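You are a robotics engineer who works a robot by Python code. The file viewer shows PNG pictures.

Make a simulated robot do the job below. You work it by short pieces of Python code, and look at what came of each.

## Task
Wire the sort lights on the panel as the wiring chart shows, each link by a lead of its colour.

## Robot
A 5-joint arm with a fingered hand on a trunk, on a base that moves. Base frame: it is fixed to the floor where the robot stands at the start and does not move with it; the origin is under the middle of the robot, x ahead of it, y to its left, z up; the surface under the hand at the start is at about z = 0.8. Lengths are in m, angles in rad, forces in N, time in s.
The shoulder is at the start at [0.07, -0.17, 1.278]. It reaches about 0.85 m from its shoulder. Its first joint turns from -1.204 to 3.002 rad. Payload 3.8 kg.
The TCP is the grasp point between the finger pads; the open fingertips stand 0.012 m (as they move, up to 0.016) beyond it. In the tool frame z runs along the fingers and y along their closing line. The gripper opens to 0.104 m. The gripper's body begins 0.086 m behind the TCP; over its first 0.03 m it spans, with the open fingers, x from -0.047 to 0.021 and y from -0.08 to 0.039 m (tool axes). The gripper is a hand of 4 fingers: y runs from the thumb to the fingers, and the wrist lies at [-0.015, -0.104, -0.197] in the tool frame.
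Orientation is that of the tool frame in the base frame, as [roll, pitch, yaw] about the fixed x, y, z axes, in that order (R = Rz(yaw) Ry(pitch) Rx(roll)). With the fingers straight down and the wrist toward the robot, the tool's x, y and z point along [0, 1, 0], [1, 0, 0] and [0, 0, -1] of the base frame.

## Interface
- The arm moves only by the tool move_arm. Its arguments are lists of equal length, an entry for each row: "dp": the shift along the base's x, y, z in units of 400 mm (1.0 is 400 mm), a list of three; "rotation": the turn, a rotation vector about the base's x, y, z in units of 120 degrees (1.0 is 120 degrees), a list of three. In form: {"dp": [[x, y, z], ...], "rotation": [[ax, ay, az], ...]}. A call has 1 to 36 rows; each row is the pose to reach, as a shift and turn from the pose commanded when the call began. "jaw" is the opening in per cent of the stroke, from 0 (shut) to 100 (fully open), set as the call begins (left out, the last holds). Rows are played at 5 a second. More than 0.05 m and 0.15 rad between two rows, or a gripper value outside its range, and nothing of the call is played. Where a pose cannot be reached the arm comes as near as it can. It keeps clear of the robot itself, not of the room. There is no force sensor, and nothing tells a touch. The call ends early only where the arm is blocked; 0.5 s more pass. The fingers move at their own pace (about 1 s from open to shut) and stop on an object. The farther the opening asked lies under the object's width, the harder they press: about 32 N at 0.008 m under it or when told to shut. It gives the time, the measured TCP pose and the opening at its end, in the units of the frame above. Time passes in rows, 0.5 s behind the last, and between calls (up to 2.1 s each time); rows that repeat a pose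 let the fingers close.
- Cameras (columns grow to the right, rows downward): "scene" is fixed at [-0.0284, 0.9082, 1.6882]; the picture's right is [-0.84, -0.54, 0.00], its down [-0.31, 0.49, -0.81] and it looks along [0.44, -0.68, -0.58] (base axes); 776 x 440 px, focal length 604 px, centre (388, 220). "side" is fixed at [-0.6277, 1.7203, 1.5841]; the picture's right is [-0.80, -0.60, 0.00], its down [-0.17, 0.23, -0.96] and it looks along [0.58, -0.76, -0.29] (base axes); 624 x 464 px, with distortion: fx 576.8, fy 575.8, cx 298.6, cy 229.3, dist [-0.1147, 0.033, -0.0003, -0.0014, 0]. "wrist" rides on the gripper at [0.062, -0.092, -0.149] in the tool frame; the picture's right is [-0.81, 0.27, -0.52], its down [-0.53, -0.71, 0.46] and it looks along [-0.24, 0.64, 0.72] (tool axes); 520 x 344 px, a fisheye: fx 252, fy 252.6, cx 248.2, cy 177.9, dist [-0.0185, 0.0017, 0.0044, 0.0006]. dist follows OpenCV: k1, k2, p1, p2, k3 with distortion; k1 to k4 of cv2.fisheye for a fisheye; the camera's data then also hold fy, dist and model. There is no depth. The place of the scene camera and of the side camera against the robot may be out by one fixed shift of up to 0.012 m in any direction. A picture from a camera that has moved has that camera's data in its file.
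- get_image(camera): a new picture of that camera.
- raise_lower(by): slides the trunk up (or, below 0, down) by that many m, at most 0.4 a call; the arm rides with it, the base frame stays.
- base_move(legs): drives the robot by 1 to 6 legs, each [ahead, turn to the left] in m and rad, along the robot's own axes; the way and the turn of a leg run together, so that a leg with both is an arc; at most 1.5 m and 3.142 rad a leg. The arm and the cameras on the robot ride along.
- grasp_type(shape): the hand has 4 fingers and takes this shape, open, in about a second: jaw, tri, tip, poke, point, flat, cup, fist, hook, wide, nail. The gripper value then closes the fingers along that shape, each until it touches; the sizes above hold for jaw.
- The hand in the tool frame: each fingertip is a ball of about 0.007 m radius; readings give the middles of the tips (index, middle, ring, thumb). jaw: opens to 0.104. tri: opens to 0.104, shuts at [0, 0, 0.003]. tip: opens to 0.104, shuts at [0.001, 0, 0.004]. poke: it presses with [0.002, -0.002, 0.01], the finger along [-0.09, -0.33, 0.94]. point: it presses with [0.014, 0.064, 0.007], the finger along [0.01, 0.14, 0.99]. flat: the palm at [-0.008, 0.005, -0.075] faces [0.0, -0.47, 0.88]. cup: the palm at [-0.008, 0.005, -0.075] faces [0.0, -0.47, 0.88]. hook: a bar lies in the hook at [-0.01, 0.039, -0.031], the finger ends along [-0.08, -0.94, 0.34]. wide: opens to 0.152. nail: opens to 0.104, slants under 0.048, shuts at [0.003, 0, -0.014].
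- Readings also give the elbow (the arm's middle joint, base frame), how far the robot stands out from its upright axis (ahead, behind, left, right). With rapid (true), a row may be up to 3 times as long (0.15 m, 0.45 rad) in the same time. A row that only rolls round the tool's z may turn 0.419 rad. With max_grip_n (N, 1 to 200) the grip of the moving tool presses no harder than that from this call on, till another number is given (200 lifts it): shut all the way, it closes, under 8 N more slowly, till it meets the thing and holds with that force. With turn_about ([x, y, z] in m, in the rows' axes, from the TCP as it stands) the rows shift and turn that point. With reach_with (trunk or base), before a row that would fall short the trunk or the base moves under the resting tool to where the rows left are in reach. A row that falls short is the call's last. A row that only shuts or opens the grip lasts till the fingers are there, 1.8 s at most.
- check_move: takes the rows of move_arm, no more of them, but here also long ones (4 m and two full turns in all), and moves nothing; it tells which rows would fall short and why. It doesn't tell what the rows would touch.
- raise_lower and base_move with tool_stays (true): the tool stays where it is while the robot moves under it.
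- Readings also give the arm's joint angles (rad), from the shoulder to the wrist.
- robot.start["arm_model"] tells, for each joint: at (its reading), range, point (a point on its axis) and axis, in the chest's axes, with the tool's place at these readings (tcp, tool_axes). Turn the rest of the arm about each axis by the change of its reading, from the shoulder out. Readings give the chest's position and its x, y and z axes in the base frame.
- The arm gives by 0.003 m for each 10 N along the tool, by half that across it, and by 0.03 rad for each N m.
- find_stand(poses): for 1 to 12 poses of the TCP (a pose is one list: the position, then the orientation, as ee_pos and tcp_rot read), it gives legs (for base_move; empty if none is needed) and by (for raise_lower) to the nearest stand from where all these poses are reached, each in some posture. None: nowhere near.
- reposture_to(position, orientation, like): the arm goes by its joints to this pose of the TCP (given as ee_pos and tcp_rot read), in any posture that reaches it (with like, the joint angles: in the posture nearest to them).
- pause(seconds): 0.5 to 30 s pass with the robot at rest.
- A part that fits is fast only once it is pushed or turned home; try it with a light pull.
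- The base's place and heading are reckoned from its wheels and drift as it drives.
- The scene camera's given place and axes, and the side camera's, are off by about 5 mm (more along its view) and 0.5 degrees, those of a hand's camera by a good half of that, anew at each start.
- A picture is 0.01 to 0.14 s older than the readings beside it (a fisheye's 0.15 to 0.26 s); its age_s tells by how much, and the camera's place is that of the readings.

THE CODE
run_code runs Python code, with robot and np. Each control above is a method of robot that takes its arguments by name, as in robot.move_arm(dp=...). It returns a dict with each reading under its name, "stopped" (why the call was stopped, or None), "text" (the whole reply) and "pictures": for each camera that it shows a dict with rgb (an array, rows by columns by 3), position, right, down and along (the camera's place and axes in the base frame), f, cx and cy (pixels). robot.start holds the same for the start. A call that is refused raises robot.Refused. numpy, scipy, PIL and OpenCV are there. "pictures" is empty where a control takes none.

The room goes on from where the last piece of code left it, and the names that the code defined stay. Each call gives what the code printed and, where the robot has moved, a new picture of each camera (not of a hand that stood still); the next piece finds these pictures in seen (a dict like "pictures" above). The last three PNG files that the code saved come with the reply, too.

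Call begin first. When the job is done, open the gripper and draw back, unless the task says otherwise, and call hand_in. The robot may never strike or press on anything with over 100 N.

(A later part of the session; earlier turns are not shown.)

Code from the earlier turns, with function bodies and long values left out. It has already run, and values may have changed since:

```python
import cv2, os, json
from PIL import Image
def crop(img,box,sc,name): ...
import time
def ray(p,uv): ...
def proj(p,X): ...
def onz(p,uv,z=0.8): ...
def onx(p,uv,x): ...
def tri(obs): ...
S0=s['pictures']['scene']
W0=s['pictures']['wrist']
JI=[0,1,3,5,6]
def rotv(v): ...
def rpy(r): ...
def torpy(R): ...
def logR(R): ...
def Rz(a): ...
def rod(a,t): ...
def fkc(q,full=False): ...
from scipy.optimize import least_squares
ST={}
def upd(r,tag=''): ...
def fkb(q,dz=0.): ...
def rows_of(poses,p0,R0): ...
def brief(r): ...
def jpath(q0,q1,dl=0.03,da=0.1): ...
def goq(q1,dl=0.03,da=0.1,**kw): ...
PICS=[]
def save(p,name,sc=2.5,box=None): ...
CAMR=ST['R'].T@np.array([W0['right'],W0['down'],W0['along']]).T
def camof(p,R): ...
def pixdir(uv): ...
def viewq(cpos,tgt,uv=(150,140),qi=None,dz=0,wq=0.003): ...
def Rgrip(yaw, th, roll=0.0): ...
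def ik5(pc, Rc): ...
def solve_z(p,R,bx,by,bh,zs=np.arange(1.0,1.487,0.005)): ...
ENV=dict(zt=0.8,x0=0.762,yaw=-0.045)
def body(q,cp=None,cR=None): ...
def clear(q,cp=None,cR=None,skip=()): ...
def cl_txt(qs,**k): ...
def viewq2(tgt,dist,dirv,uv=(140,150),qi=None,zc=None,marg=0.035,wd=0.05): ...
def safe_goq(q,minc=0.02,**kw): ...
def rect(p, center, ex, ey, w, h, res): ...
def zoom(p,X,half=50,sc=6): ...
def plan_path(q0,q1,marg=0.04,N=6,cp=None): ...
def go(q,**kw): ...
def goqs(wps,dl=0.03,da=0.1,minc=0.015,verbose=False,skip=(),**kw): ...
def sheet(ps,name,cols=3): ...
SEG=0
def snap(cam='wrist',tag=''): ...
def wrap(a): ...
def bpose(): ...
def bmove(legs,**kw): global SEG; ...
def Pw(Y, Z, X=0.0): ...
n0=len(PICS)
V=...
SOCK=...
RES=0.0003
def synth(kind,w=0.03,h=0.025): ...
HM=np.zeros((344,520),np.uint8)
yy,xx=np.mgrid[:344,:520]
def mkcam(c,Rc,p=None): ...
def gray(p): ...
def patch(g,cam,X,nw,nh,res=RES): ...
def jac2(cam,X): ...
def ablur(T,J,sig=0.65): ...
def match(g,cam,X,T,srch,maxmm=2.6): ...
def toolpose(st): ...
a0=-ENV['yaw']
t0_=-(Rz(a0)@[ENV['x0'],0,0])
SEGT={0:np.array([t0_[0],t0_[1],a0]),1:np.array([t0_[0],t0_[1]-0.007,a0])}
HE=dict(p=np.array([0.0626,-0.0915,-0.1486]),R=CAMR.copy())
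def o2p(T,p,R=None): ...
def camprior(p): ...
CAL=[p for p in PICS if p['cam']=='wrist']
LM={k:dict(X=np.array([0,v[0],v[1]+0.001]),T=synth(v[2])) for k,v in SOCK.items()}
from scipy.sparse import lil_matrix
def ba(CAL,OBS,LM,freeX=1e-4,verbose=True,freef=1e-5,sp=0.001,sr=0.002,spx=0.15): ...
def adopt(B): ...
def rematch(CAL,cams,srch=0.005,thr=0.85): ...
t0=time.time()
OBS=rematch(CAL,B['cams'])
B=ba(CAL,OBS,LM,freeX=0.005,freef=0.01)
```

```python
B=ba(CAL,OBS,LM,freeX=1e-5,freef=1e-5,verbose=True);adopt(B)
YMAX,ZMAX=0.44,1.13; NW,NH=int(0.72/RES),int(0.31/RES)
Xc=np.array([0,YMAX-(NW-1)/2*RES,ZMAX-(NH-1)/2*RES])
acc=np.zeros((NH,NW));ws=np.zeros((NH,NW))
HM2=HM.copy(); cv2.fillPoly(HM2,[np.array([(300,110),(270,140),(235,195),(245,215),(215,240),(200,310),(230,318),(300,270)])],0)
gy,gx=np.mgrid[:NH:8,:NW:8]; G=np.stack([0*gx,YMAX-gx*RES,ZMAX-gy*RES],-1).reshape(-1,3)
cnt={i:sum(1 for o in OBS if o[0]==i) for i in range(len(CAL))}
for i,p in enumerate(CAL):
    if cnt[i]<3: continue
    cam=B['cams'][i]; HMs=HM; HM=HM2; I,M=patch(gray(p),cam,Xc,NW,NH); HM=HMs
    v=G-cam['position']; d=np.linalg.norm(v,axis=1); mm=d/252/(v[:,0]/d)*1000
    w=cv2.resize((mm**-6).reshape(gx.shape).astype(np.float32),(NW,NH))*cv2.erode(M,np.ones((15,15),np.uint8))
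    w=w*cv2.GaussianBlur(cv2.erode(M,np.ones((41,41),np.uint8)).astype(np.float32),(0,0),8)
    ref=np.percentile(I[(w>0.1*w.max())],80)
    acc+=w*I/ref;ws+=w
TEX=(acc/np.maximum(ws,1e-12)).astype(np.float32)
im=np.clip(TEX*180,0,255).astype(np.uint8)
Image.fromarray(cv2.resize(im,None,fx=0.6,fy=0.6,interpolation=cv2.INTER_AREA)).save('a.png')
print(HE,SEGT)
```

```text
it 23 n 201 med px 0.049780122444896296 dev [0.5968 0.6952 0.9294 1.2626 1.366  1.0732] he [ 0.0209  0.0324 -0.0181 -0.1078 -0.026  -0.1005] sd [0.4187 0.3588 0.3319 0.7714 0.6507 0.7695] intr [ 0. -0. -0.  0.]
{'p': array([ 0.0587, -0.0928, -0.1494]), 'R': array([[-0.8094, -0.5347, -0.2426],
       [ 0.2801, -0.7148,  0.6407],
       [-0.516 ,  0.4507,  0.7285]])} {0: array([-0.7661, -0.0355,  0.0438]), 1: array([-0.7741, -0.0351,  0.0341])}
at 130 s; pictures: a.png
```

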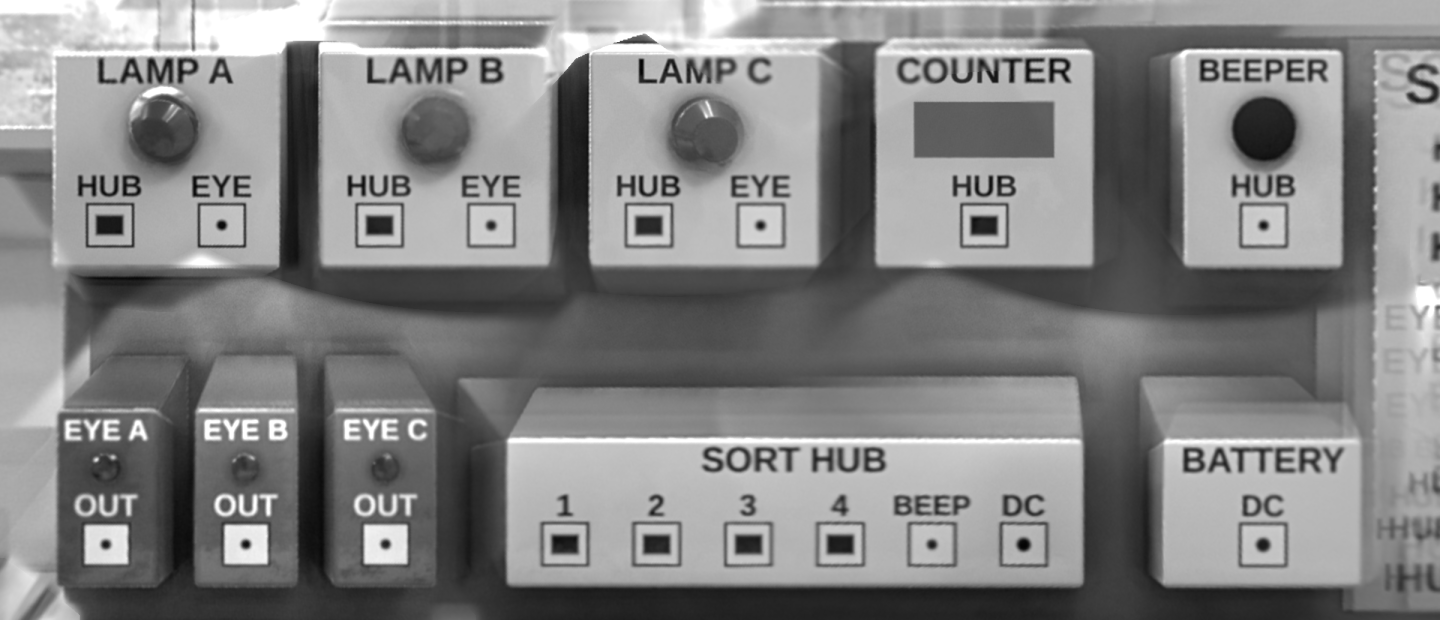

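```python
TXT=[(128,71,76,28),(200,71,76,28),(398,71,76,28),(472,71,76,28),(668,71,76,28),(742,71,76,28),(938,71,90,30),(1030,71,90,30),(1232,71,72,30),(1295,71,72,30),(922,130,40,70),(1046,130,40,70),
(109,186,76,30),(221,186,72,30),(378,186,76,30),(491,186,72,30),(648,186,76,30),(760,186,72,30),(984,186,76,30),(1263,186,76,30),
(106,431,84,28),(245,431,86,28),(385,431,86,28),(106,504,72,30),(245,504,72,30),(385,504,72,30),(742,461,90,32),(853,461,80,32),(565,504,36,32),(656,504,36,32),(748,504,36,32),(840,504,36,32),(931,504,86,32),(1023,504,56,32),(1222,461,88,32),(1303,461,88,32),(1263,504,56,32)]
for n,(px,py,w,h) in enumerate(TXT):
    i=int(round(px/0.6));j=int(round(py/0.6));a=int(w/1.2);b=int(h/1.2)
    LM['t%d'%n]=dict(X=np.array([0,YMAX-i*RES,ZMAX-j*RES]),T=TEX[j-b:j+b+1,i-a:i+a+1].copy())
OBS=rematch(CAL,B['cams'],0.003,0.88); B=ba(CAL,OBS,LM,freeX=1e-5,freef=1e-5);adopt(B)
for k in SOCK: print(k,LM[k]['X']*1000,end='; ')
print(HE,SEGT)
for p,c in zip(CAL,B['cams']): p['P']=c
def pnp(cam0,obs,sp=0.0015,sr=0.002,spx=0.1,planar=None):
    R0=np.array([cam0['right'],cam0['down'],cam0['along']]).T; c0=cam0['position']
    X=np.array([LM[k]['X'] for k,u in obs]);U=np.array([u for k,u in obs])
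    def mk(x):
        c=c0+x[:3];R=rotv(x[3:6])@R0
        if planar is not None: c=c+[x[6],x[7],0];R=Rz(x[8])@R
        return mkcam(c,R)
    def f(x):
        r=((proj(mk(x),X)-U)/spx).ravel(); r=np.sign(r)*np.sqrt(6*np.log1p(r*r/6))
        return np.r_[r,x[:3]/sp,x[3:6]/sr,(x[6:]/planar if planar is not None else [])]
    o=least_squares(f,np.zeros(6 if planar is None else 9),x_scale=1e-3)
    cam=mk(o.x); e=np.hypot(*(proj(cam,X)-U).T)
    return cam,e,o.x,np.linalg.inv(o.jac.T@o.jac)
def allmatch(p,cam,srch,thr,skip=()):
    O=[]
    for k,l in LM.items():
        if k in skip: continue
        m=match(gray(p),cam,l['X'],l['T'],srch,maxmm=3.2)
        if m and m[1]>thr: O.append((k,m[0]))
    return O
SEGOBS={}
def localize(p,new=None,verbose=True,skip=()):
    seg=p['seg']
    if seg not in SEGT: SEGT[seg]=SEGT[max(SEGT)].copy()
    if new is None: new=seg not in SEGOBS and seg>1
    cam0=camprior(p); cam=cam0
    if new:
        O=allmatch(p,cam0,0.021,0.8,skip)
        if len(O)<3: print('localize: too few',len(O)); p['P']=cam0; return False
        cam,e,x,C=pnp(cam0,O,spx=2.0,planar=np.array([.03,.03,.04]))
    pl=np.array([.03,.03,.04]) if new else np.array([.001,.001,.002])
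    for srch,spx in((0.007,0.4),(0.003,0.1)):
        O=allmatch(p,cam,srch,0.85,skip)
        if len(O)<3: print('localize: too few',len(O)); p['P']=cam; return False
        if new and srch>0.005: cam,e,x,C=pnp(cam,O,spx=spx,planar=pl)
        else:
            Rc=np.array([cam['right'],cam['down'],cam['along']]).T
            if new: base=cam
            else: base=cam0
            cam,e,x,C=pnp(base,O,spx=spx*(1 if new else 1.5),planar=pl)
    p['P']=cam;p['O']=O
    Rc=np.array([cam['right'],cam['down'],cam['along']]).T; tR=Rc@HE['R'].T; tp=cam['position']-tR@HE['p']
    p['tp'],p['tR']=tp,tR
    op,oR=toolpose(p['st']); a=logR(tR@oR.T)[2]
    SEGOBS.setdefault(seg,[]).append((tp,op,a,min(len(O),12)))
    if seg>1:
        S_=SEGOBS[seg][-8:]; w=np.array([s_[3] for s_ in S_],float);w/=w.sum()
        a=w@[s_[2] for s_ in S_]; t=w@np.array([(s_[0]-Rz(a)@s_[1]) for s_ in S_]); SEGT[seg]=np.array([t[0],t[1],a])
    if verbose: print('loc n=%d med=%.2f max=%.2f'%(len(O),np.median(e),e.max()),'dcam',((cam['position']-cam0['position'])*1000).round(1),'seg',SEGT[seg])
    return True
def withP(p): return dict(p['P'],rgb=p['rgb'])
def topview(p,c,w=0.1,res=0.0002,z=0.813):
    return rect(withP(p),[c[0],c[1],z],[0,-1,0],[-1,0,0],w,w,res)
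def b2p(X): return o2p(SEGT[0],np.array(X))
ims=[]
for i,c in [(1,(0.478,-0.33)),(2,(0.517,-0.218)),(3,(0.472,-0.07)),(32,(0.645,0.078)),(33,(0.547,0.125)),(34,(0.412,0.195))]:
    c=b2p([c[0],c[1],0]); print(i,c); ims.append(topview(CAL[i],c))
sheet(ims,'a.png')
```

```text
it 22 n 571 med px 0.05446646815757547 dev [0.6043 0.7093 0.8354 1.4641 2.5693 1.32  ] he [ 0.094   0.1445 -0.1237 -0.7358  0.1018 -0.6287] sd [0.3848 0.3385 0.3113 0.5596 0.4941 0.6191] intr [ 0. -0.  0.  0.]
LA_H [  -0.0007  385.1561 1017.272 ]; LA_E [  -0.0001  329.2378 1017.3159]; LB_H [  -0.0012  250.4074 1017.3871]; LB_E [  -0.0002  194.5118 1017.404 ]; LC_H [  -0.0018  115.7302 1017.506 ]; LC_E [   0.0003   59.7949 1017.48  ]; CNT [  -0.001   -52.0207 1017.5469]; BPR [  -0.0002 -191.8397 1017.575 ]; EA [  0.0001 386.8799 857.6776]; EB [  0.0001 317.1052 857.7297]; EC [ -0.0002 247.3074 857.858 ]; H1 [ -0.0014 157.5305 857.9   ]; H2 [ -0.0021 111.7532 857.8835]; H3 [ -0.0017  66.0007 857.8761]; H4 [ -0.0018  19.8136 857.8857]; HB [ -0.0004 -25.9795 857.9008]; HD [ -0.0006 -71.6928 857.8983]; BAT [  -0.0002 -191.6318  857.8148]; {'p': array([ 0.0588, -0.0926, -0.1495]), 'R': array([[-0.8091, -0.535 , -0.2431],
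       [ 0.2805, -0.7151,  0.6402],
       [-0.5164,  0.4498,  0.7288]])} {0: array([-0.7663, -0.0358,  0.0441]), 1: array([-0.7742, -0.0348,  0.0337])}
1 [-0.2742 -0.3444  0.    ]
2 [-0.2402 -0.2308  0.    ]
3 [-0.2916 -0.0849  0.    ]
32 [-0.1253  0.0706  0.    ]
33 [-0.2253  0.1132  0.    ]
34 [-0.3633  0.1772  0.    ]
at 130 s; pictures: a.png
```

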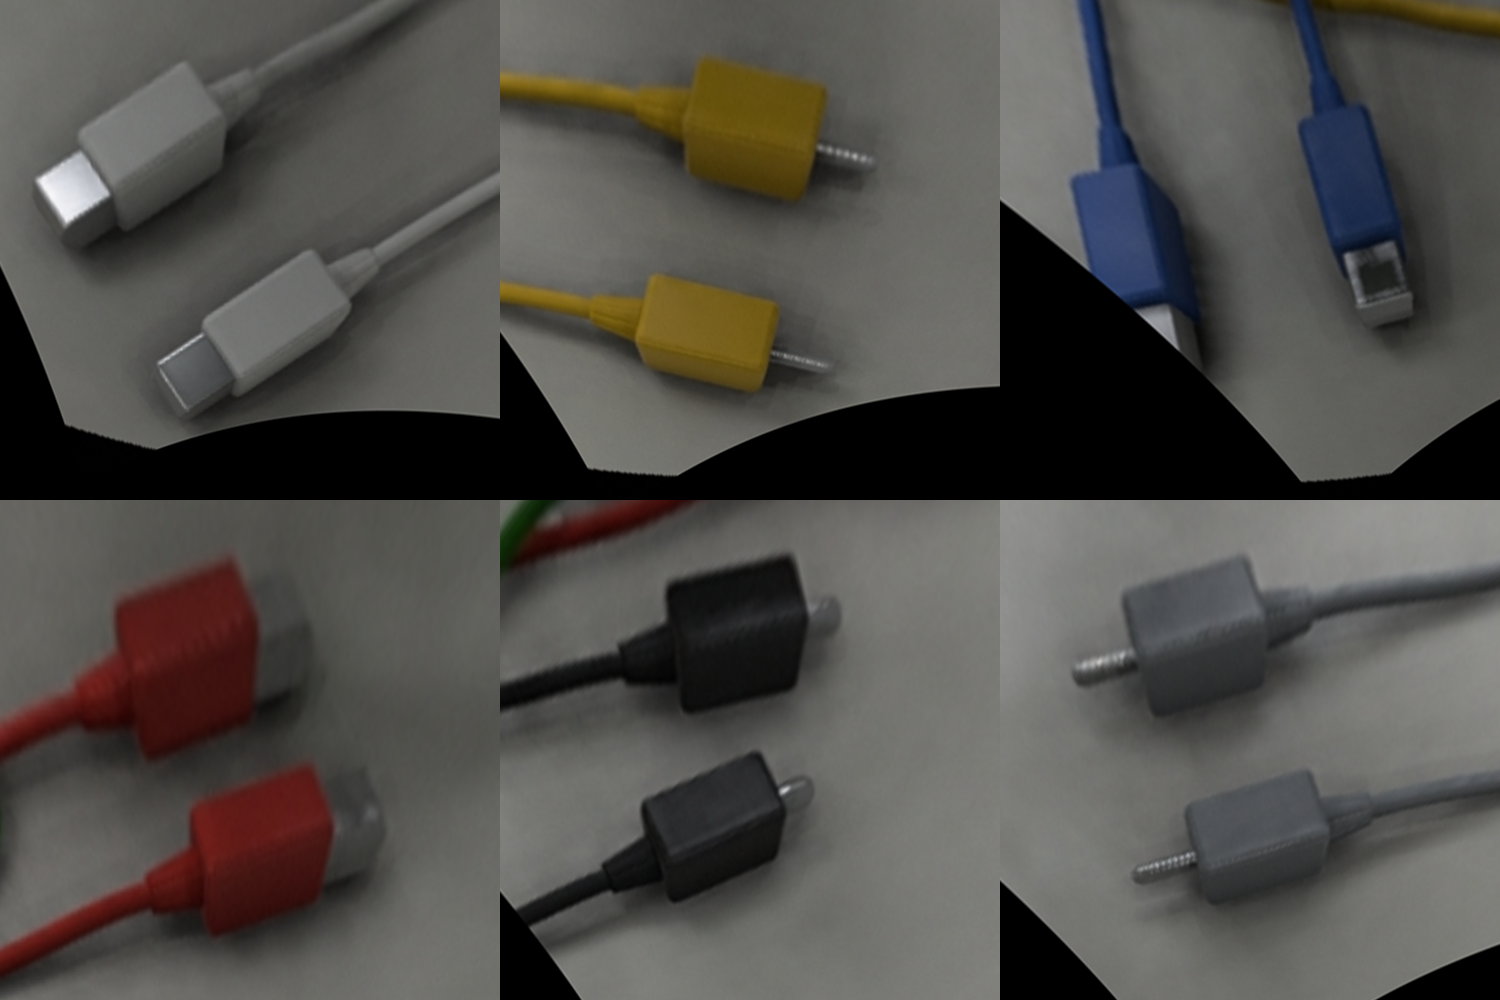

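```python
from scipy.ndimage import map_coordinates,gaussian_filter
DIM={'r':dict(L=.026,W=.0145,H=.012,tl=.012,tw=.0117,th=.008),'j':dict(L=.026,W=.014,H=.012,tl=.014,tw=.0035),'d':dict(L=.026,W=.014,H=.012,tl=.0095,tw=.0055)}
def boxhit(P,c,lo,hi):
    d=c-P; d=np.where(abs(d)<1e-12,1e-12,d)
    t1=(lo-P)/d;t2=(hi-P)/d; tn=np.minimum(t1,t2).max(1);tf=np.maximum(t1,t2).min(1)
    return (tf>np.maximum(tn,0.0))&(tn<1)
def plug_edges(kind,D,c,vis=None,step=0.0014):
    # c: camera in plug frame. returns points, tangents, tags (body silhouette 0, body crease 1, tip silhouette 2, tip crease 3)
    P=[];T=[];G=[];E=np.eye(3)
    def box(cen,h,r,tag,h0,skipback=False):
        for a in range(3):
            b,d=[i for i in range(3) if i!=a]
            for sb in(-1,1):
                for sd in(-1,1):
                    if skipback and ((b==0 and sb<0)): continue
                    n1=E[b]*sb;n2=E[d]*sd; m=cen+n1*(h[b]-r)+n2*(h[d]-r); v=c-m; v=v-E[a]*v[a]; v/=np.linalg.norm(v)
                    f1,f2=v@n1,v@n2
                    n=max(2,int(2*h0[a]/step)-1); ts=np.linspace(-1,1,n)*(h[a]-max(r,0.0008)*1.5)
                    if f1>0 and f2>0: nn=(n1+n2)/2**.5; g=tag+1 if min(f1,f2)>0.2 else -1
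                    elif f1>0 or f2>0:
                        nn=np.cross(E[a],v); nn*=np.sign(nn@(n1+n2)); g=tag
                    else: nn=(n1+n2)/2**.5; g=-1
                    P.append(m+r*nn+ts[:,None]*E[a]);T.append(np.tile(E[a],(n,1)));G.append(np.full(n,g))
    hb=np.array([D['L'],D['W'],D['H']])/2
    box(np.zeros(3),hb,0.001,0,np.array([.013,.007,.006]))
    if kind=='r':
        ht=np.array([D['tl'],D['tw'],D['th']])/2; box(np.array([hb[0]+ht[0],0,0]),ht,0.0005,2,np.array([.006,.006,.004]),True)
    else:
        r=D['tw']/2; v=c*[0,1,1];v/=np.linalg.norm(v); nn=np.cross(E[0],v); ts=hb[0]+np.linspace(0.001,D['tl']-r,9)
        for sg in(-1,1): P.append(ts[:,None]*E[0]+sg*r*nn);T.append(np.tile(E[0],(9,1)));G.append(np.full(9,2))
        ce=E[0]*(hb[0]+D['tl']-r); v=c-ce;v/=np.linalg.norm(v); e=np.cross(v,nn); e*=np.sign(e[0])
        for a in(-0.7,0,0.7):
            P.append([ce+r*(np.cos(a)*e+np.sin(a)*nn)]);T.append([-np.sin(a)*e+np.cos(a)*nn]);G.append([2])
    P=np.vstack(P);T=np.vstack(T);G=np.concatenate(G).copy()
    if vis is None: return P,T,G
    G[(G>=2)&boxhit(P,c,-hb,hb)]=-1
    tw=D['tw']/2+0.0003;th=D.get('th',D['tw'])/2+0.0003
    G[(G<2)&boxhit(P,c,np.array([hb[0]+0.0002,-tw,-th]),np.array([hb[0]+D['tl'],tw,th]))]=-1
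    G[(G<2)&boxhit(P,c,np.array([-hb[0]-0.01,-.004,-.004]),np.array([-hb[0]-0.0002,.004,.004]))]=-1
    return P,T,G
def feat(p):
    if 'F' not in p:
        x=np.sqrt(p['rgb'].astype(np.float32)+8)*16; l=x.mean(2,keepdims=True); x=l+(x-l)*1.8
        p['F']=np.stack([gaussian_filter(x[...,i],0.5) for i in range(3)],-1)
    return p['F']
def findedges(p,uv,nrm,rng):
    F=feat(p); ss=np.arange(-rng-0.75,rng+0.76,0.25); tn=nrm[:,::-1]*[1,-1]; pr=0
    for o in(-0.7,0,0.7):
        U=uv[:,None,:]+ss[None,:,None]*nrm[:,None,:]+o*tn[:,None,:]
        pr=pr+cv2.remap(F,U[...,0].astype(np.float32),U[...,1].astype(np.float32),cv2.INTER_CUBIC)/3
    g=np.linalg.norm(pr[:,4:]-pr[:,:-4],axis=2)/3**.5; s2=ss[2:-2]
    w=g*np.exp(-0.5*(s2/(rng*0.9))**2); pk=np.zeros_like(w,bool); pk[:,1:-1]=(g[:,1:-1]>=g[:,:-2])&(g[:,1:-1]>g[:,2:])
    w=w*pk; j=w.argmax(1); j=np.clip(j,1,len(s2)-2); i=np.arange(len(j))
    den=g[i,j-1]-2*g[i,j]+g[i,j+1]; d=np.clip(0.5*(g[i,j-1]-g[i,j+1])/np.minimum(den,-1e-6),-1,1)
    return s2[j]+0.25*d,np.where(w[i,j]>0,g[i,j],0)
def fitplug(views,posef,x0,prior,rngs=(4,3,2,1.5,1.2),wt=(1,0.5,0.6,0.3),x00=None):
    # views: (pic,cam,occl(uv)->bool); posef(x,iv)->list of (kind,D,R,t); prior: sigmas about x00
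    x=np.array(x0,float); x00=x.copy() if x00 is None else np.array(x00,float); prior=np.array(prior,float)
    for rng in rngs:
        M=[]
        for iv,(p,cam,occ) in enumerate(views):
            for ip,(kind,D,R,t) in enumerate(posef(x,iv)):
                P,T,G=plug_edges(kind,D,R.T@(cam['position']-t),True)
                uv=proj(cam,P@R.T+t); tg=proj(cam,(P+T*1e-4)@R.T+t)-uv; tg/=np.linalg.norm(tg,axis=1)[:,None]+1e-12; nrm=tg[:,::-1]*[1,-1]
                Hh,Ww=p['rgb'].shape[:2]
                ok=(G>=0)&(uv[:,0]>3)&(uv[:,0]<Ww-4)&(uv[:,1]>3)&(uv[:,1]<Hh-4)
                if Ww==520: ok&=np.hypot(uv[:,0]-248,uv[:,1]-178)<270
                if occ is not None: ok&=~occ(uv)
                if ok.sum()<3: continue
                s_,g=findedges(p,uv[ok],nrm[ok],rng)
                w=np.array(wt)[G[ok]]*np.clip((g-1.5)/8,0,1)
                M.append((iv,ip,ok,uv[ok]+s_[:,None]*nrm[ok],nrm[ok],w,R.T@(cam['position']-t)))
        sg=0.15+0.12*rng
        def f(x,raw=False):
            r=[];W=[];pc={}
            for iv,ip,ok,U,N,w,c in M:
                if iv not in pc: pc[iv]=posef(x,iv)
                kind,D,R,t=pc[iv][ip]; P=plug_edges(kind,D,c)[0][ok]
                r.append(((proj(views[iv][1],P@R.T+t)-U)*N).sum(1));W.append(w)
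            r=np.concatenate(r);W=np.concatenate(W)
            if raw: return r,W
            r=r/sg
            return np.r_[0.5*W*np.sign(r)*np.sqrt(2*np.log1p(r*r/2)),(x-x00)/prior]
        o=least_squares(f,x,x_scale=np.minimum(prior,0.01),max_nfev=12); x=o.x
    r,W=f(x,True)
    return x,np.sqrt(np.diag(np.linalg.inv(o.jac.T@o.jac))),float(np.sum(W*(abs(r)<0.5))/len(W))
def overlay(p,cam,plugs,half=45,sc=7,center=None,pts=(),gain=1.5,occ=None):
    u0=proj(cam,plugs[0][3]+plugs[0][2][:,0]*0.006)[0] if center is None else np.array(center,float)
    im=zoom(p,u0,half,sc); im=np.clip(im.astype(float)*gain,0,255).astype(np.uint8)
    for kind,D,R,t in plugs:
        P,T,G=plug_edges(kind,D,R.T@(cam['position']-t),True); u=proj(cam,P@R.T+t)
        if occ is not None: G[occ(u)]=-1
        for (a,b),g in zip((u-u0+half)*sc,G):
            if g>=0: cv2.circle(im,(int(round(a)),int(round(b))),1,[(0,255,255),(255,128,255),(0,255,0),(255,255,0)][g],-1)
    for X in pts:
        a,b=(proj(cam,X)[0]-u0+half)*sc; cv2.drawMarker(im,(int(round(a)),int(round(b))),(255,60,0),cv2.MARKER_CROSS,12,1)
    return im
def tv2p(c,px,py): return np.array([c[0]-(py-250)*0.0002,c[1]-(px-250)*0.0002])
def initplug(c,back,front):
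    a=tv2p(c,*back);b=tv2p(c,*front); m=(a+b)/2; return [m[0],m[1],np.arctan2(*(b-a)[::-1])]
PL={'w1':initplug((-0.2742,-0.3444),(205,88),(98,158)),'w2':initplug((-0.2742,-0.3444),(332,275),(222,347)),
'y1':initplug((-0.2402,-0.2308),(195,90),(322,118)),'y2':initplug((-0.2402,-0.2308),(145,305),(272,335)),
'b1':initplug((-0.2916,-0.0849),(335,110),(368,238)),'b2':initplug((-0.2916,-0.0849),(108,170),(135,295)),
'r1':initplug((-0.1253,0.0706),(122,135),(245,90)),'r2':initplug((-0.1253,0.0706),(200,338),(322,295)),
'k1':initplug((-0.2253,0.1132),(172,115),(298,85)),'k2':initplug((-0.2253,0.1132),(152,335),(270,283)),
'a1':initplug((-0.3633,0.1772),(255,85),(130,120)),'a2':initplug((-0.3633,0.1772),(318,305),(192,335))}
KIND=dict(w='r',b='r',r='r',g='r',y='j',a='j',c='j',k='d')
HMm=HM2.copy()
def occ_hand(uv): 
    u=np.clip(np.round(uv).astype(int),0,[519,343]); return HMm[u[:,1],u[:,0]]==0
def seenin(n,maxd=0.3):
    X=np.array([PL[n][0],PL[n][1],0.806]);o=[]
    for i,p in enumerate(CAL):
        u=proj(p['P'],X)
        if 8<u[0,0]<512 and 8<u[0,1]<336 and not occ_hand(u)[0] and np.linalg.norm(X-p['P']['position'])<maxd: o.append((i,round(float(np.linalg.norm(X-p['P']['position'])),2)))
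    return o
for n in PL: print(n,np.round(PL[n],3),seenin(n,0.35))
```

```text
w1 [-0.249 -0.325  2.15 ] [(1, 0.13), (2, 0.15)]
w2 [-0.286 -0.35   2.15 ] [(1, 0.11)]
y1 [-0.211 -0.232 -1.788] [(2, 0.13), (3, 0.2), (14, 0.29)]
y2 [-0.254 -0.222 -1.803] [(2, 0.1), (3, 0.17)]
b1 [-0.276 -0.105 -2.889] [(3, 0.12)]
b2 [-0.288 -0.059 -2.929] [(3, 0.13)]
r1 [-0.098  0.084 -1.22 ] [(3, 0.34), (12, 0.32), (14, 0.3), (27, 0.23), (31, 0.34), (32, 0.18), (33, 0.24)]
r2 [-0.139  0.068 -1.232] [(3, 0.3), (12, 0.3), (13, 0.34), (14, 0.29), (28, 0.32), (32, 0.15), (33, 0.21), (34, 0.34)]
k1 [-0.195  0.116 -1.337] [(12, 0.32), (28, 0.32), (32, 0.12), (33, 0.15), (34, 0.27)]
k2 [-0.237  0.121 -1.156] [(28, 0.33), (33, 0.12), (34, 0.24)]
a1 [-0.334  0.189  1.844] [(34, 0.15)]
a2 [-0.377  0.176  1.805] [(34, 0.12)]
at 130 s; pictures: none, as the robot has not moved
```

```python
def fitgroup(names,vidx,kind):
    D0_=DIM[kind]; ks=list(D0_.keys())
    x0=np.r_[[D0_[k] for k in ks],0.8,np.concatenate([PL[n] for n in names])]
    def posef(x,iv):
        D=dict(zip(ks,x)); zt=x[len(ks)]; out=[]
        for j,n in enumerate(names):
            a=x[len(ks)+1+3*j:][:3]; out.append((kind,D,Rz(a[2]),np.array([a[0],a[1],zt+D['H']/2])))
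        return out
    views=[(CAL[i],CAL[i]['P'],occ_hand) for i in vidx]
    pr=np.r_[[0.002]*len(ks),0.003,np.tile([.005,.005,.1],len(names))]
    x,sd,q=fitplug(views,posef,x0,pr,rngs=(6,5,4,3,2,1.5,1.2))
    print(names,dict(zip(ks+['zt'],(x[:len(ks)+1]*1000).round(2))),(sd[:len(ks)+1]*1000).round(2),'q %.2f'%q)
    for j,n in enumerate(names): PL[n]=list(x[len(ks)+1+3*j:][:3])
    return [overlay(v[0],v[1],posef(x,0),half=64,sc=4,center=proj(v[1],np.mean([a[3] for a in posef(x,0)],0))[0]) for v in views[:2]]
ims=[]
for names,vi,kind in[(['w1','w2'],[1,2],'r'),(['y1','y2'],[2,3],'j'),(['r1','r2'],[32,27,33],'r'),(['k1','k2'],[33,34,32],'d'),(['a1','a2'],[34],'j')]:
    ims+=fitgroup(names,vi,kind)
sheet(ims,'a.png')
```

```text
['w1', 'w2'] {'L': np.float64(27.52), 'W': np.float64(15.05), 'H': np.float64(13.21), 'tl': np.float64(10.4), 'tw': np.float64(11.88), 'th': np.float64(8.54), 'zt': np.float64(801.14)} [0.16 0.1  0.25 0.19 0.25 0.61 0.22] q 0.58
['y1', 'y2'] {'L': np.float64(26.83), 'W': np.float64(14.69), 'H': np.float64(12.45), 'tl': np.float64(12.76), 'tw': np.float64(0.99), 'zt': np.float64(801.43)} [0.09 0.13 0.16 0.34 0.17 0.14] q 0.62
['r1', 'r2'] {'L': np.float64(25.77), 'W': np.float64(14.03), 'H': np.float64(12.86), 'tl': np.float64(12.21), 'tw': np.float64(12.97), 'th': np.float64(7.24), 'zt': np.float64(801.83)} [0.13 0.12 0.11 0.32 0.56 0.46 0.1 ] q 0.59
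['k1', 'k2'] {'L': np.float64(26.0), 'W': np.float64(14.24), 'H': np.float64(12.92), 'tl': np.float64(9.95), 'tw': np.float64(4.27), 'zt': np.float64(801.84)} [0.12 0.13 0.15 0.25 0.24 0.15] q 0.60
['a1', 'a2'] {'L': np.float64(26.85), 'W': np.float64(14.53), 'H': np.float64(13.35), 'tl': np.float64(14.23), 'tw': np.float64(1.3), 'zt': np.float64(800.45)} [0.59 0.36 0.35 0.41 0.32 2.22] q 0.56
at 130 s; pictures: a.png
```

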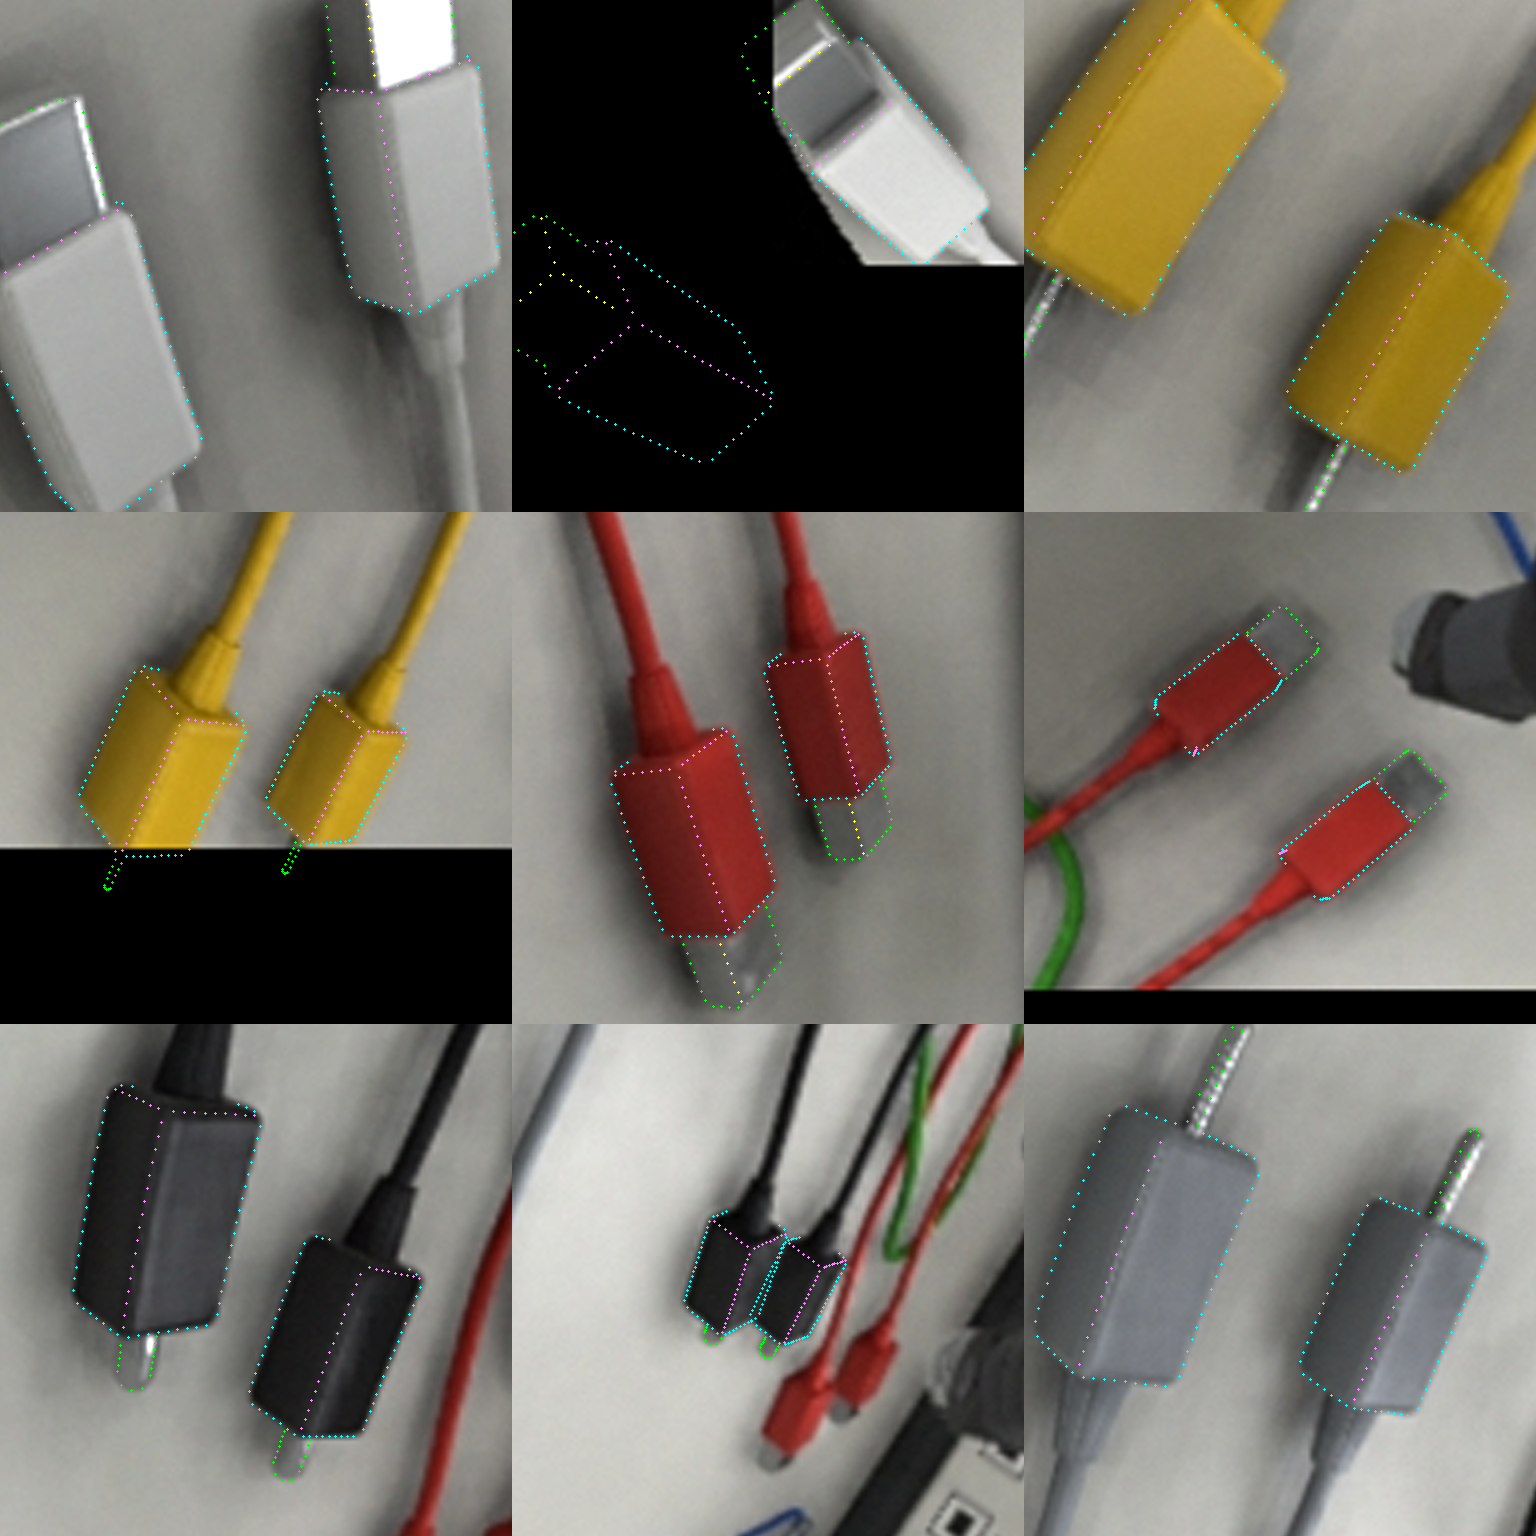

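```python
ZT=0.8018
DIM={'r':dict(L=.026,W=.014,H=.013,tl=.012,tw=.0117,th=.008),'j':dict(L=.026,W=.014,H=.013,tl=.014,tw=.0035),'d':dict(L=.026,W=.014,H=.013,tl=.010,tw=.0055)}
def P_fixed(p):
    T=SEGT[0]; d=dict(p); d['position']=o2p(T,np.array(p['position']))
    for k in('right','down','along'): d[k]=Rz(T[2])@p[k]
    return d
def calfixed(p):
    cam=P_fixed(p); g=p['rgb'].astype(np.float32).mean(2); return cam
tv=rect(P_fixed(S0),[-0.22,-0.05,0.804],[0,-1,0],[-1,0,0],1.0,0.46,0.0007)
Image.fromarray(tv).save('a.png')
sheet([zoom(CAL[33],(200,90),90,4),zoom(CAL[34],(235,120),90,4),zoom(CAL[3],(215,120),90,4),zoom(CAL[19],(230,255),90,4)],'b.png',2)
```

```text
at 130 s; pictures: a.png, b.png
```

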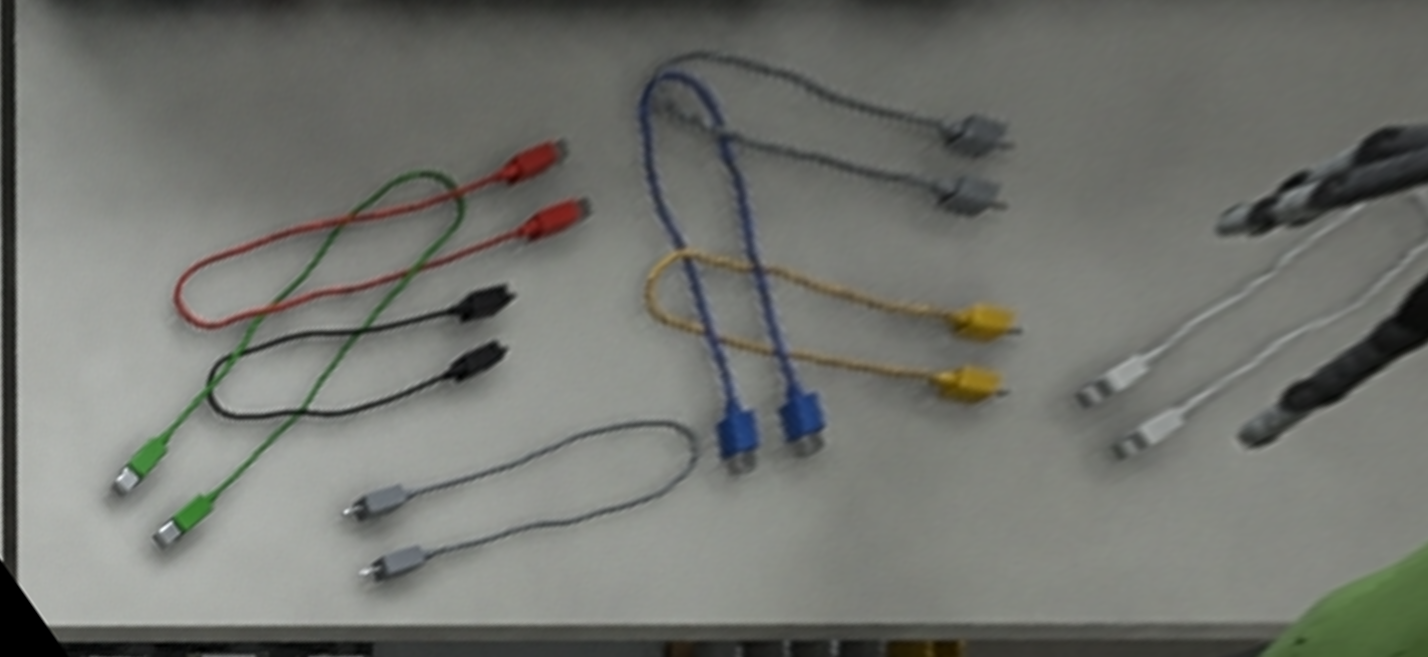

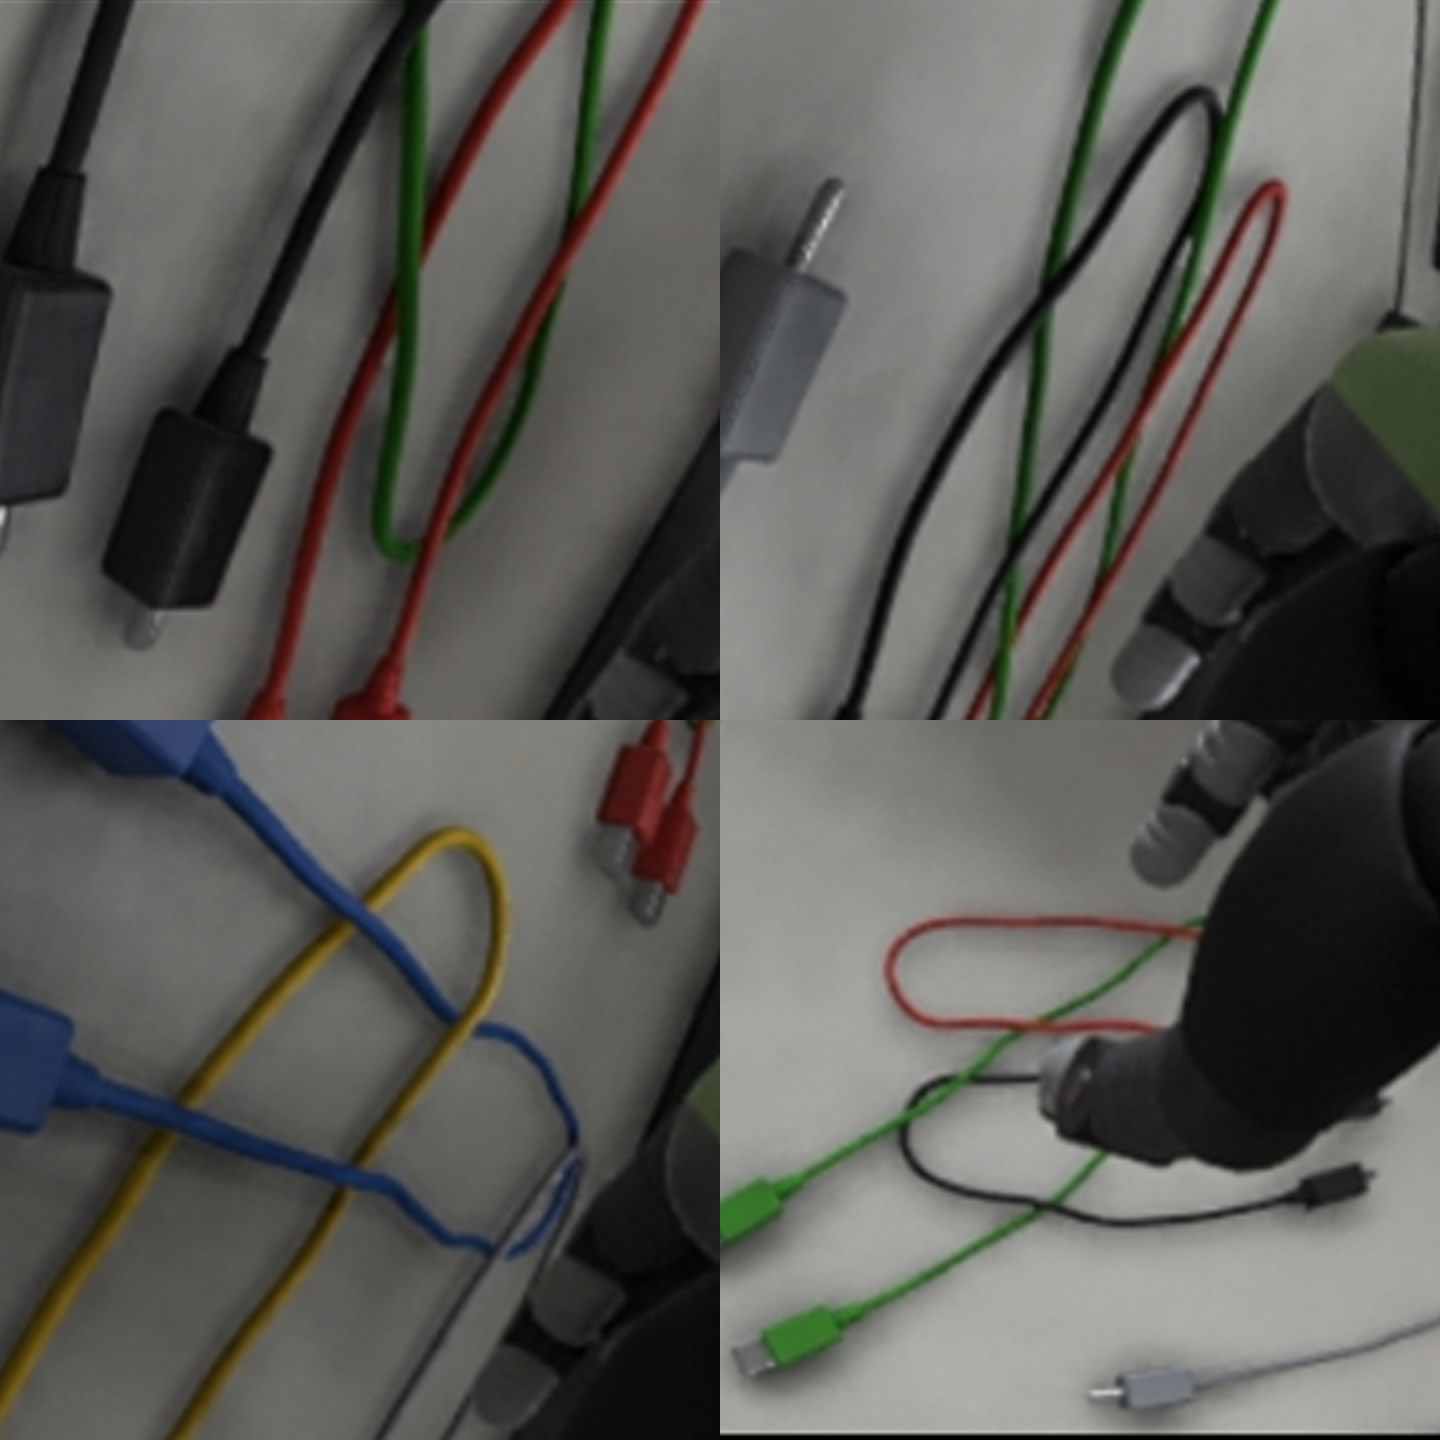

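```python
CHO={}
_upd=upd
def upd(r,tag=''):
    _upd(r,tag)
    if 'joint angles' in r and tag!='base': CHO.setdefault(SEG,[]).append(bpose())
    return r
def baseP():
    b=np.mean(CHO[SEG][-30:],0) if CHO.get(SEG) else bpose()
    T=SEGT[SEG] if SEG in SEGT else SEGT[max(SEGT)]
    c=o2p(T,np.array([b[0],b[1],0])); return np.array([c[0],c[1],wrap(b[2]+T[2])])
def segT(): return SEGT[SEG] if SEG in SEGT else SEGT[max(SEGT)]
def toolP(): return o2p(segT(),*toolpose(ST['r']))
def fkP(q,zc=None,b=None):
    b=baseP() if b is None else b; zc=ST['cp'][2] if zc is None else zc
    p,R=fkc(q); return np.array([b[0],b[1],zc])+Rz(b[2])@p,Rz(b[2])@R
def clear(q,cp=None,cR=None,skip=(),b=None,zc=None):
    b=baseP() if b is None else b
    zc=(ST['cp'][2] if cp is None else cp[2]) if zc is None else zc
    P,rad,nm=body(q,np.array([b[0],b[1],zc]),Rz(b[2]))
    dface=-P[:,0]; dtop=np.maximum(P[:,2]-1.135,P[:,1]-0.43)
    dp=np.where(dtop>0,np.hypot(np.maximum(dface,0),dtop),dface)-rad
    zt=np.where(P[:,1]+rad>0.47,0.86,ZT)
    edge=dface-0.43
    dt=np.where(edge>0,np.hypot(edge,np.maximum(P[:,2]-zt,0)),P[:,2]-zt)-rad
    dw=P[:,1]+0.74-rad
    m=np.array([n_ not in skip for n_ in nm])
    return np.stack([dt,dp,dw])[:,m],[n_ for n_ in nm if n_ not in skip]
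TH=np.radians(35); FT=np.array([0.0005,0,0.0033])  # middle of the two fingertip balls in the tool frame
def grip_pose(c,yaw,th=None,back=0.003,up=0.0018,roll=0.,rev=False):
    th=TH if th is None else th
    f=np.array(c)+Rz(yaw)@[-back,0,up]; R=Rgrip(yaw+(np.pi if rev else 0),th,roll); return f-R@FT,R
ZS=np.arange(1.05,1.481,0.01)
def feas(p,R,b,minq4=0.35):
    o=solve_z(p,R,b[0],b[1],b[2],ZS); out=[]
    for z,q in o:
        if q[2]<minq4: continue
        D,nm=clear(q,b=b,zc=z,skip=('tip','ring','thumb'))
        if D[0].min()>0.03 and D[2].min()>0.03 and D[1].min()>0.003: out.append((z,q))
    return out
def fmap(p,R,bx=-0.77,ys=np.arange(-0.4,0.9,0.04),hs=np.arange(-0.9,1.51,0.1)):
    print('   y0=%.2f step .04'%ys[0])
    for h in hs:
        s_=''
        for y in ys:
            o=feas(p,R,(bx,y,h)); s_+='%d'%min(9,int((o[0][0]-1.0)/0.05)) if o else '.'
        if s_.strip('.'): print('%5.1f %s'%(h,s_))
print(baseP())
def ins_pose(sock,gap=0.0): return grip_pose(LM[sock]['X']-[0.013+gap,0,0],0.)
print('HD');fmap(*ins_pose('HD',0.01))
print('BPR');fmap(*ins_pose('BPR',0.01))
for n in('k1','y1','r1'):
    print(n,PL[n]);fmap(*grip_pose([PL[n][0],PL[n][1],ZT+0.0065],PL[n][2]))
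```

```text
[-0.7771  0.3904  0.0783]
HD
   y0=-0.40 step .04
  0.3 ....................344..........
  0.4 .................13455...........
  0.5 ................34566............
  0.6 ..............345666.............
  0.7 .............456677..............
  0.8 ...........3566777...............
  0.9 ..........4567788................
  1.0 .........5677888.................
  1.1 .......46778888..................
  1.2 ......5678889....................
  1.3 ....4677889......................
  1.4 ...56788.........................
  1.5 ..5678...........................
BPR
   y0=-0.40 step .04
  0.3 .................2222............
  0.4 ..............3118811............
  0.5 .............68899..1............
  0.6 ...........6789.....1............
  0.7 ..........789....................
  0.8 ........689......................
  0.9 .......79........................
  1.0 ......8..........................
  1.1 ....79...........................
  1.2 ...8.............................
  1.3 .79..............................
  1.4 8................................
k1 [np.float64(-0.19767830614423468), np.float64(0.11577005673830719), np.float64(-1.346935810441703)]
   y0=-0.40 step .04
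  0.5 ..........................43.....
  0.7 ..................67.............
  0.8 ................7................
y1 [np.float64(-0.21205560818212343), np.float64(-0.231784903418485), np.float64(-1.796198543874489)]
   y0=-0.40 step .04
r1 [np.float64(-0.10078935269339553), np.float64(0.08335075691339398), np.float64(-1.1912641991062087)]
   y0=-0.40 step .04
at 130 s; pictures: none, as the robot has not moved
```

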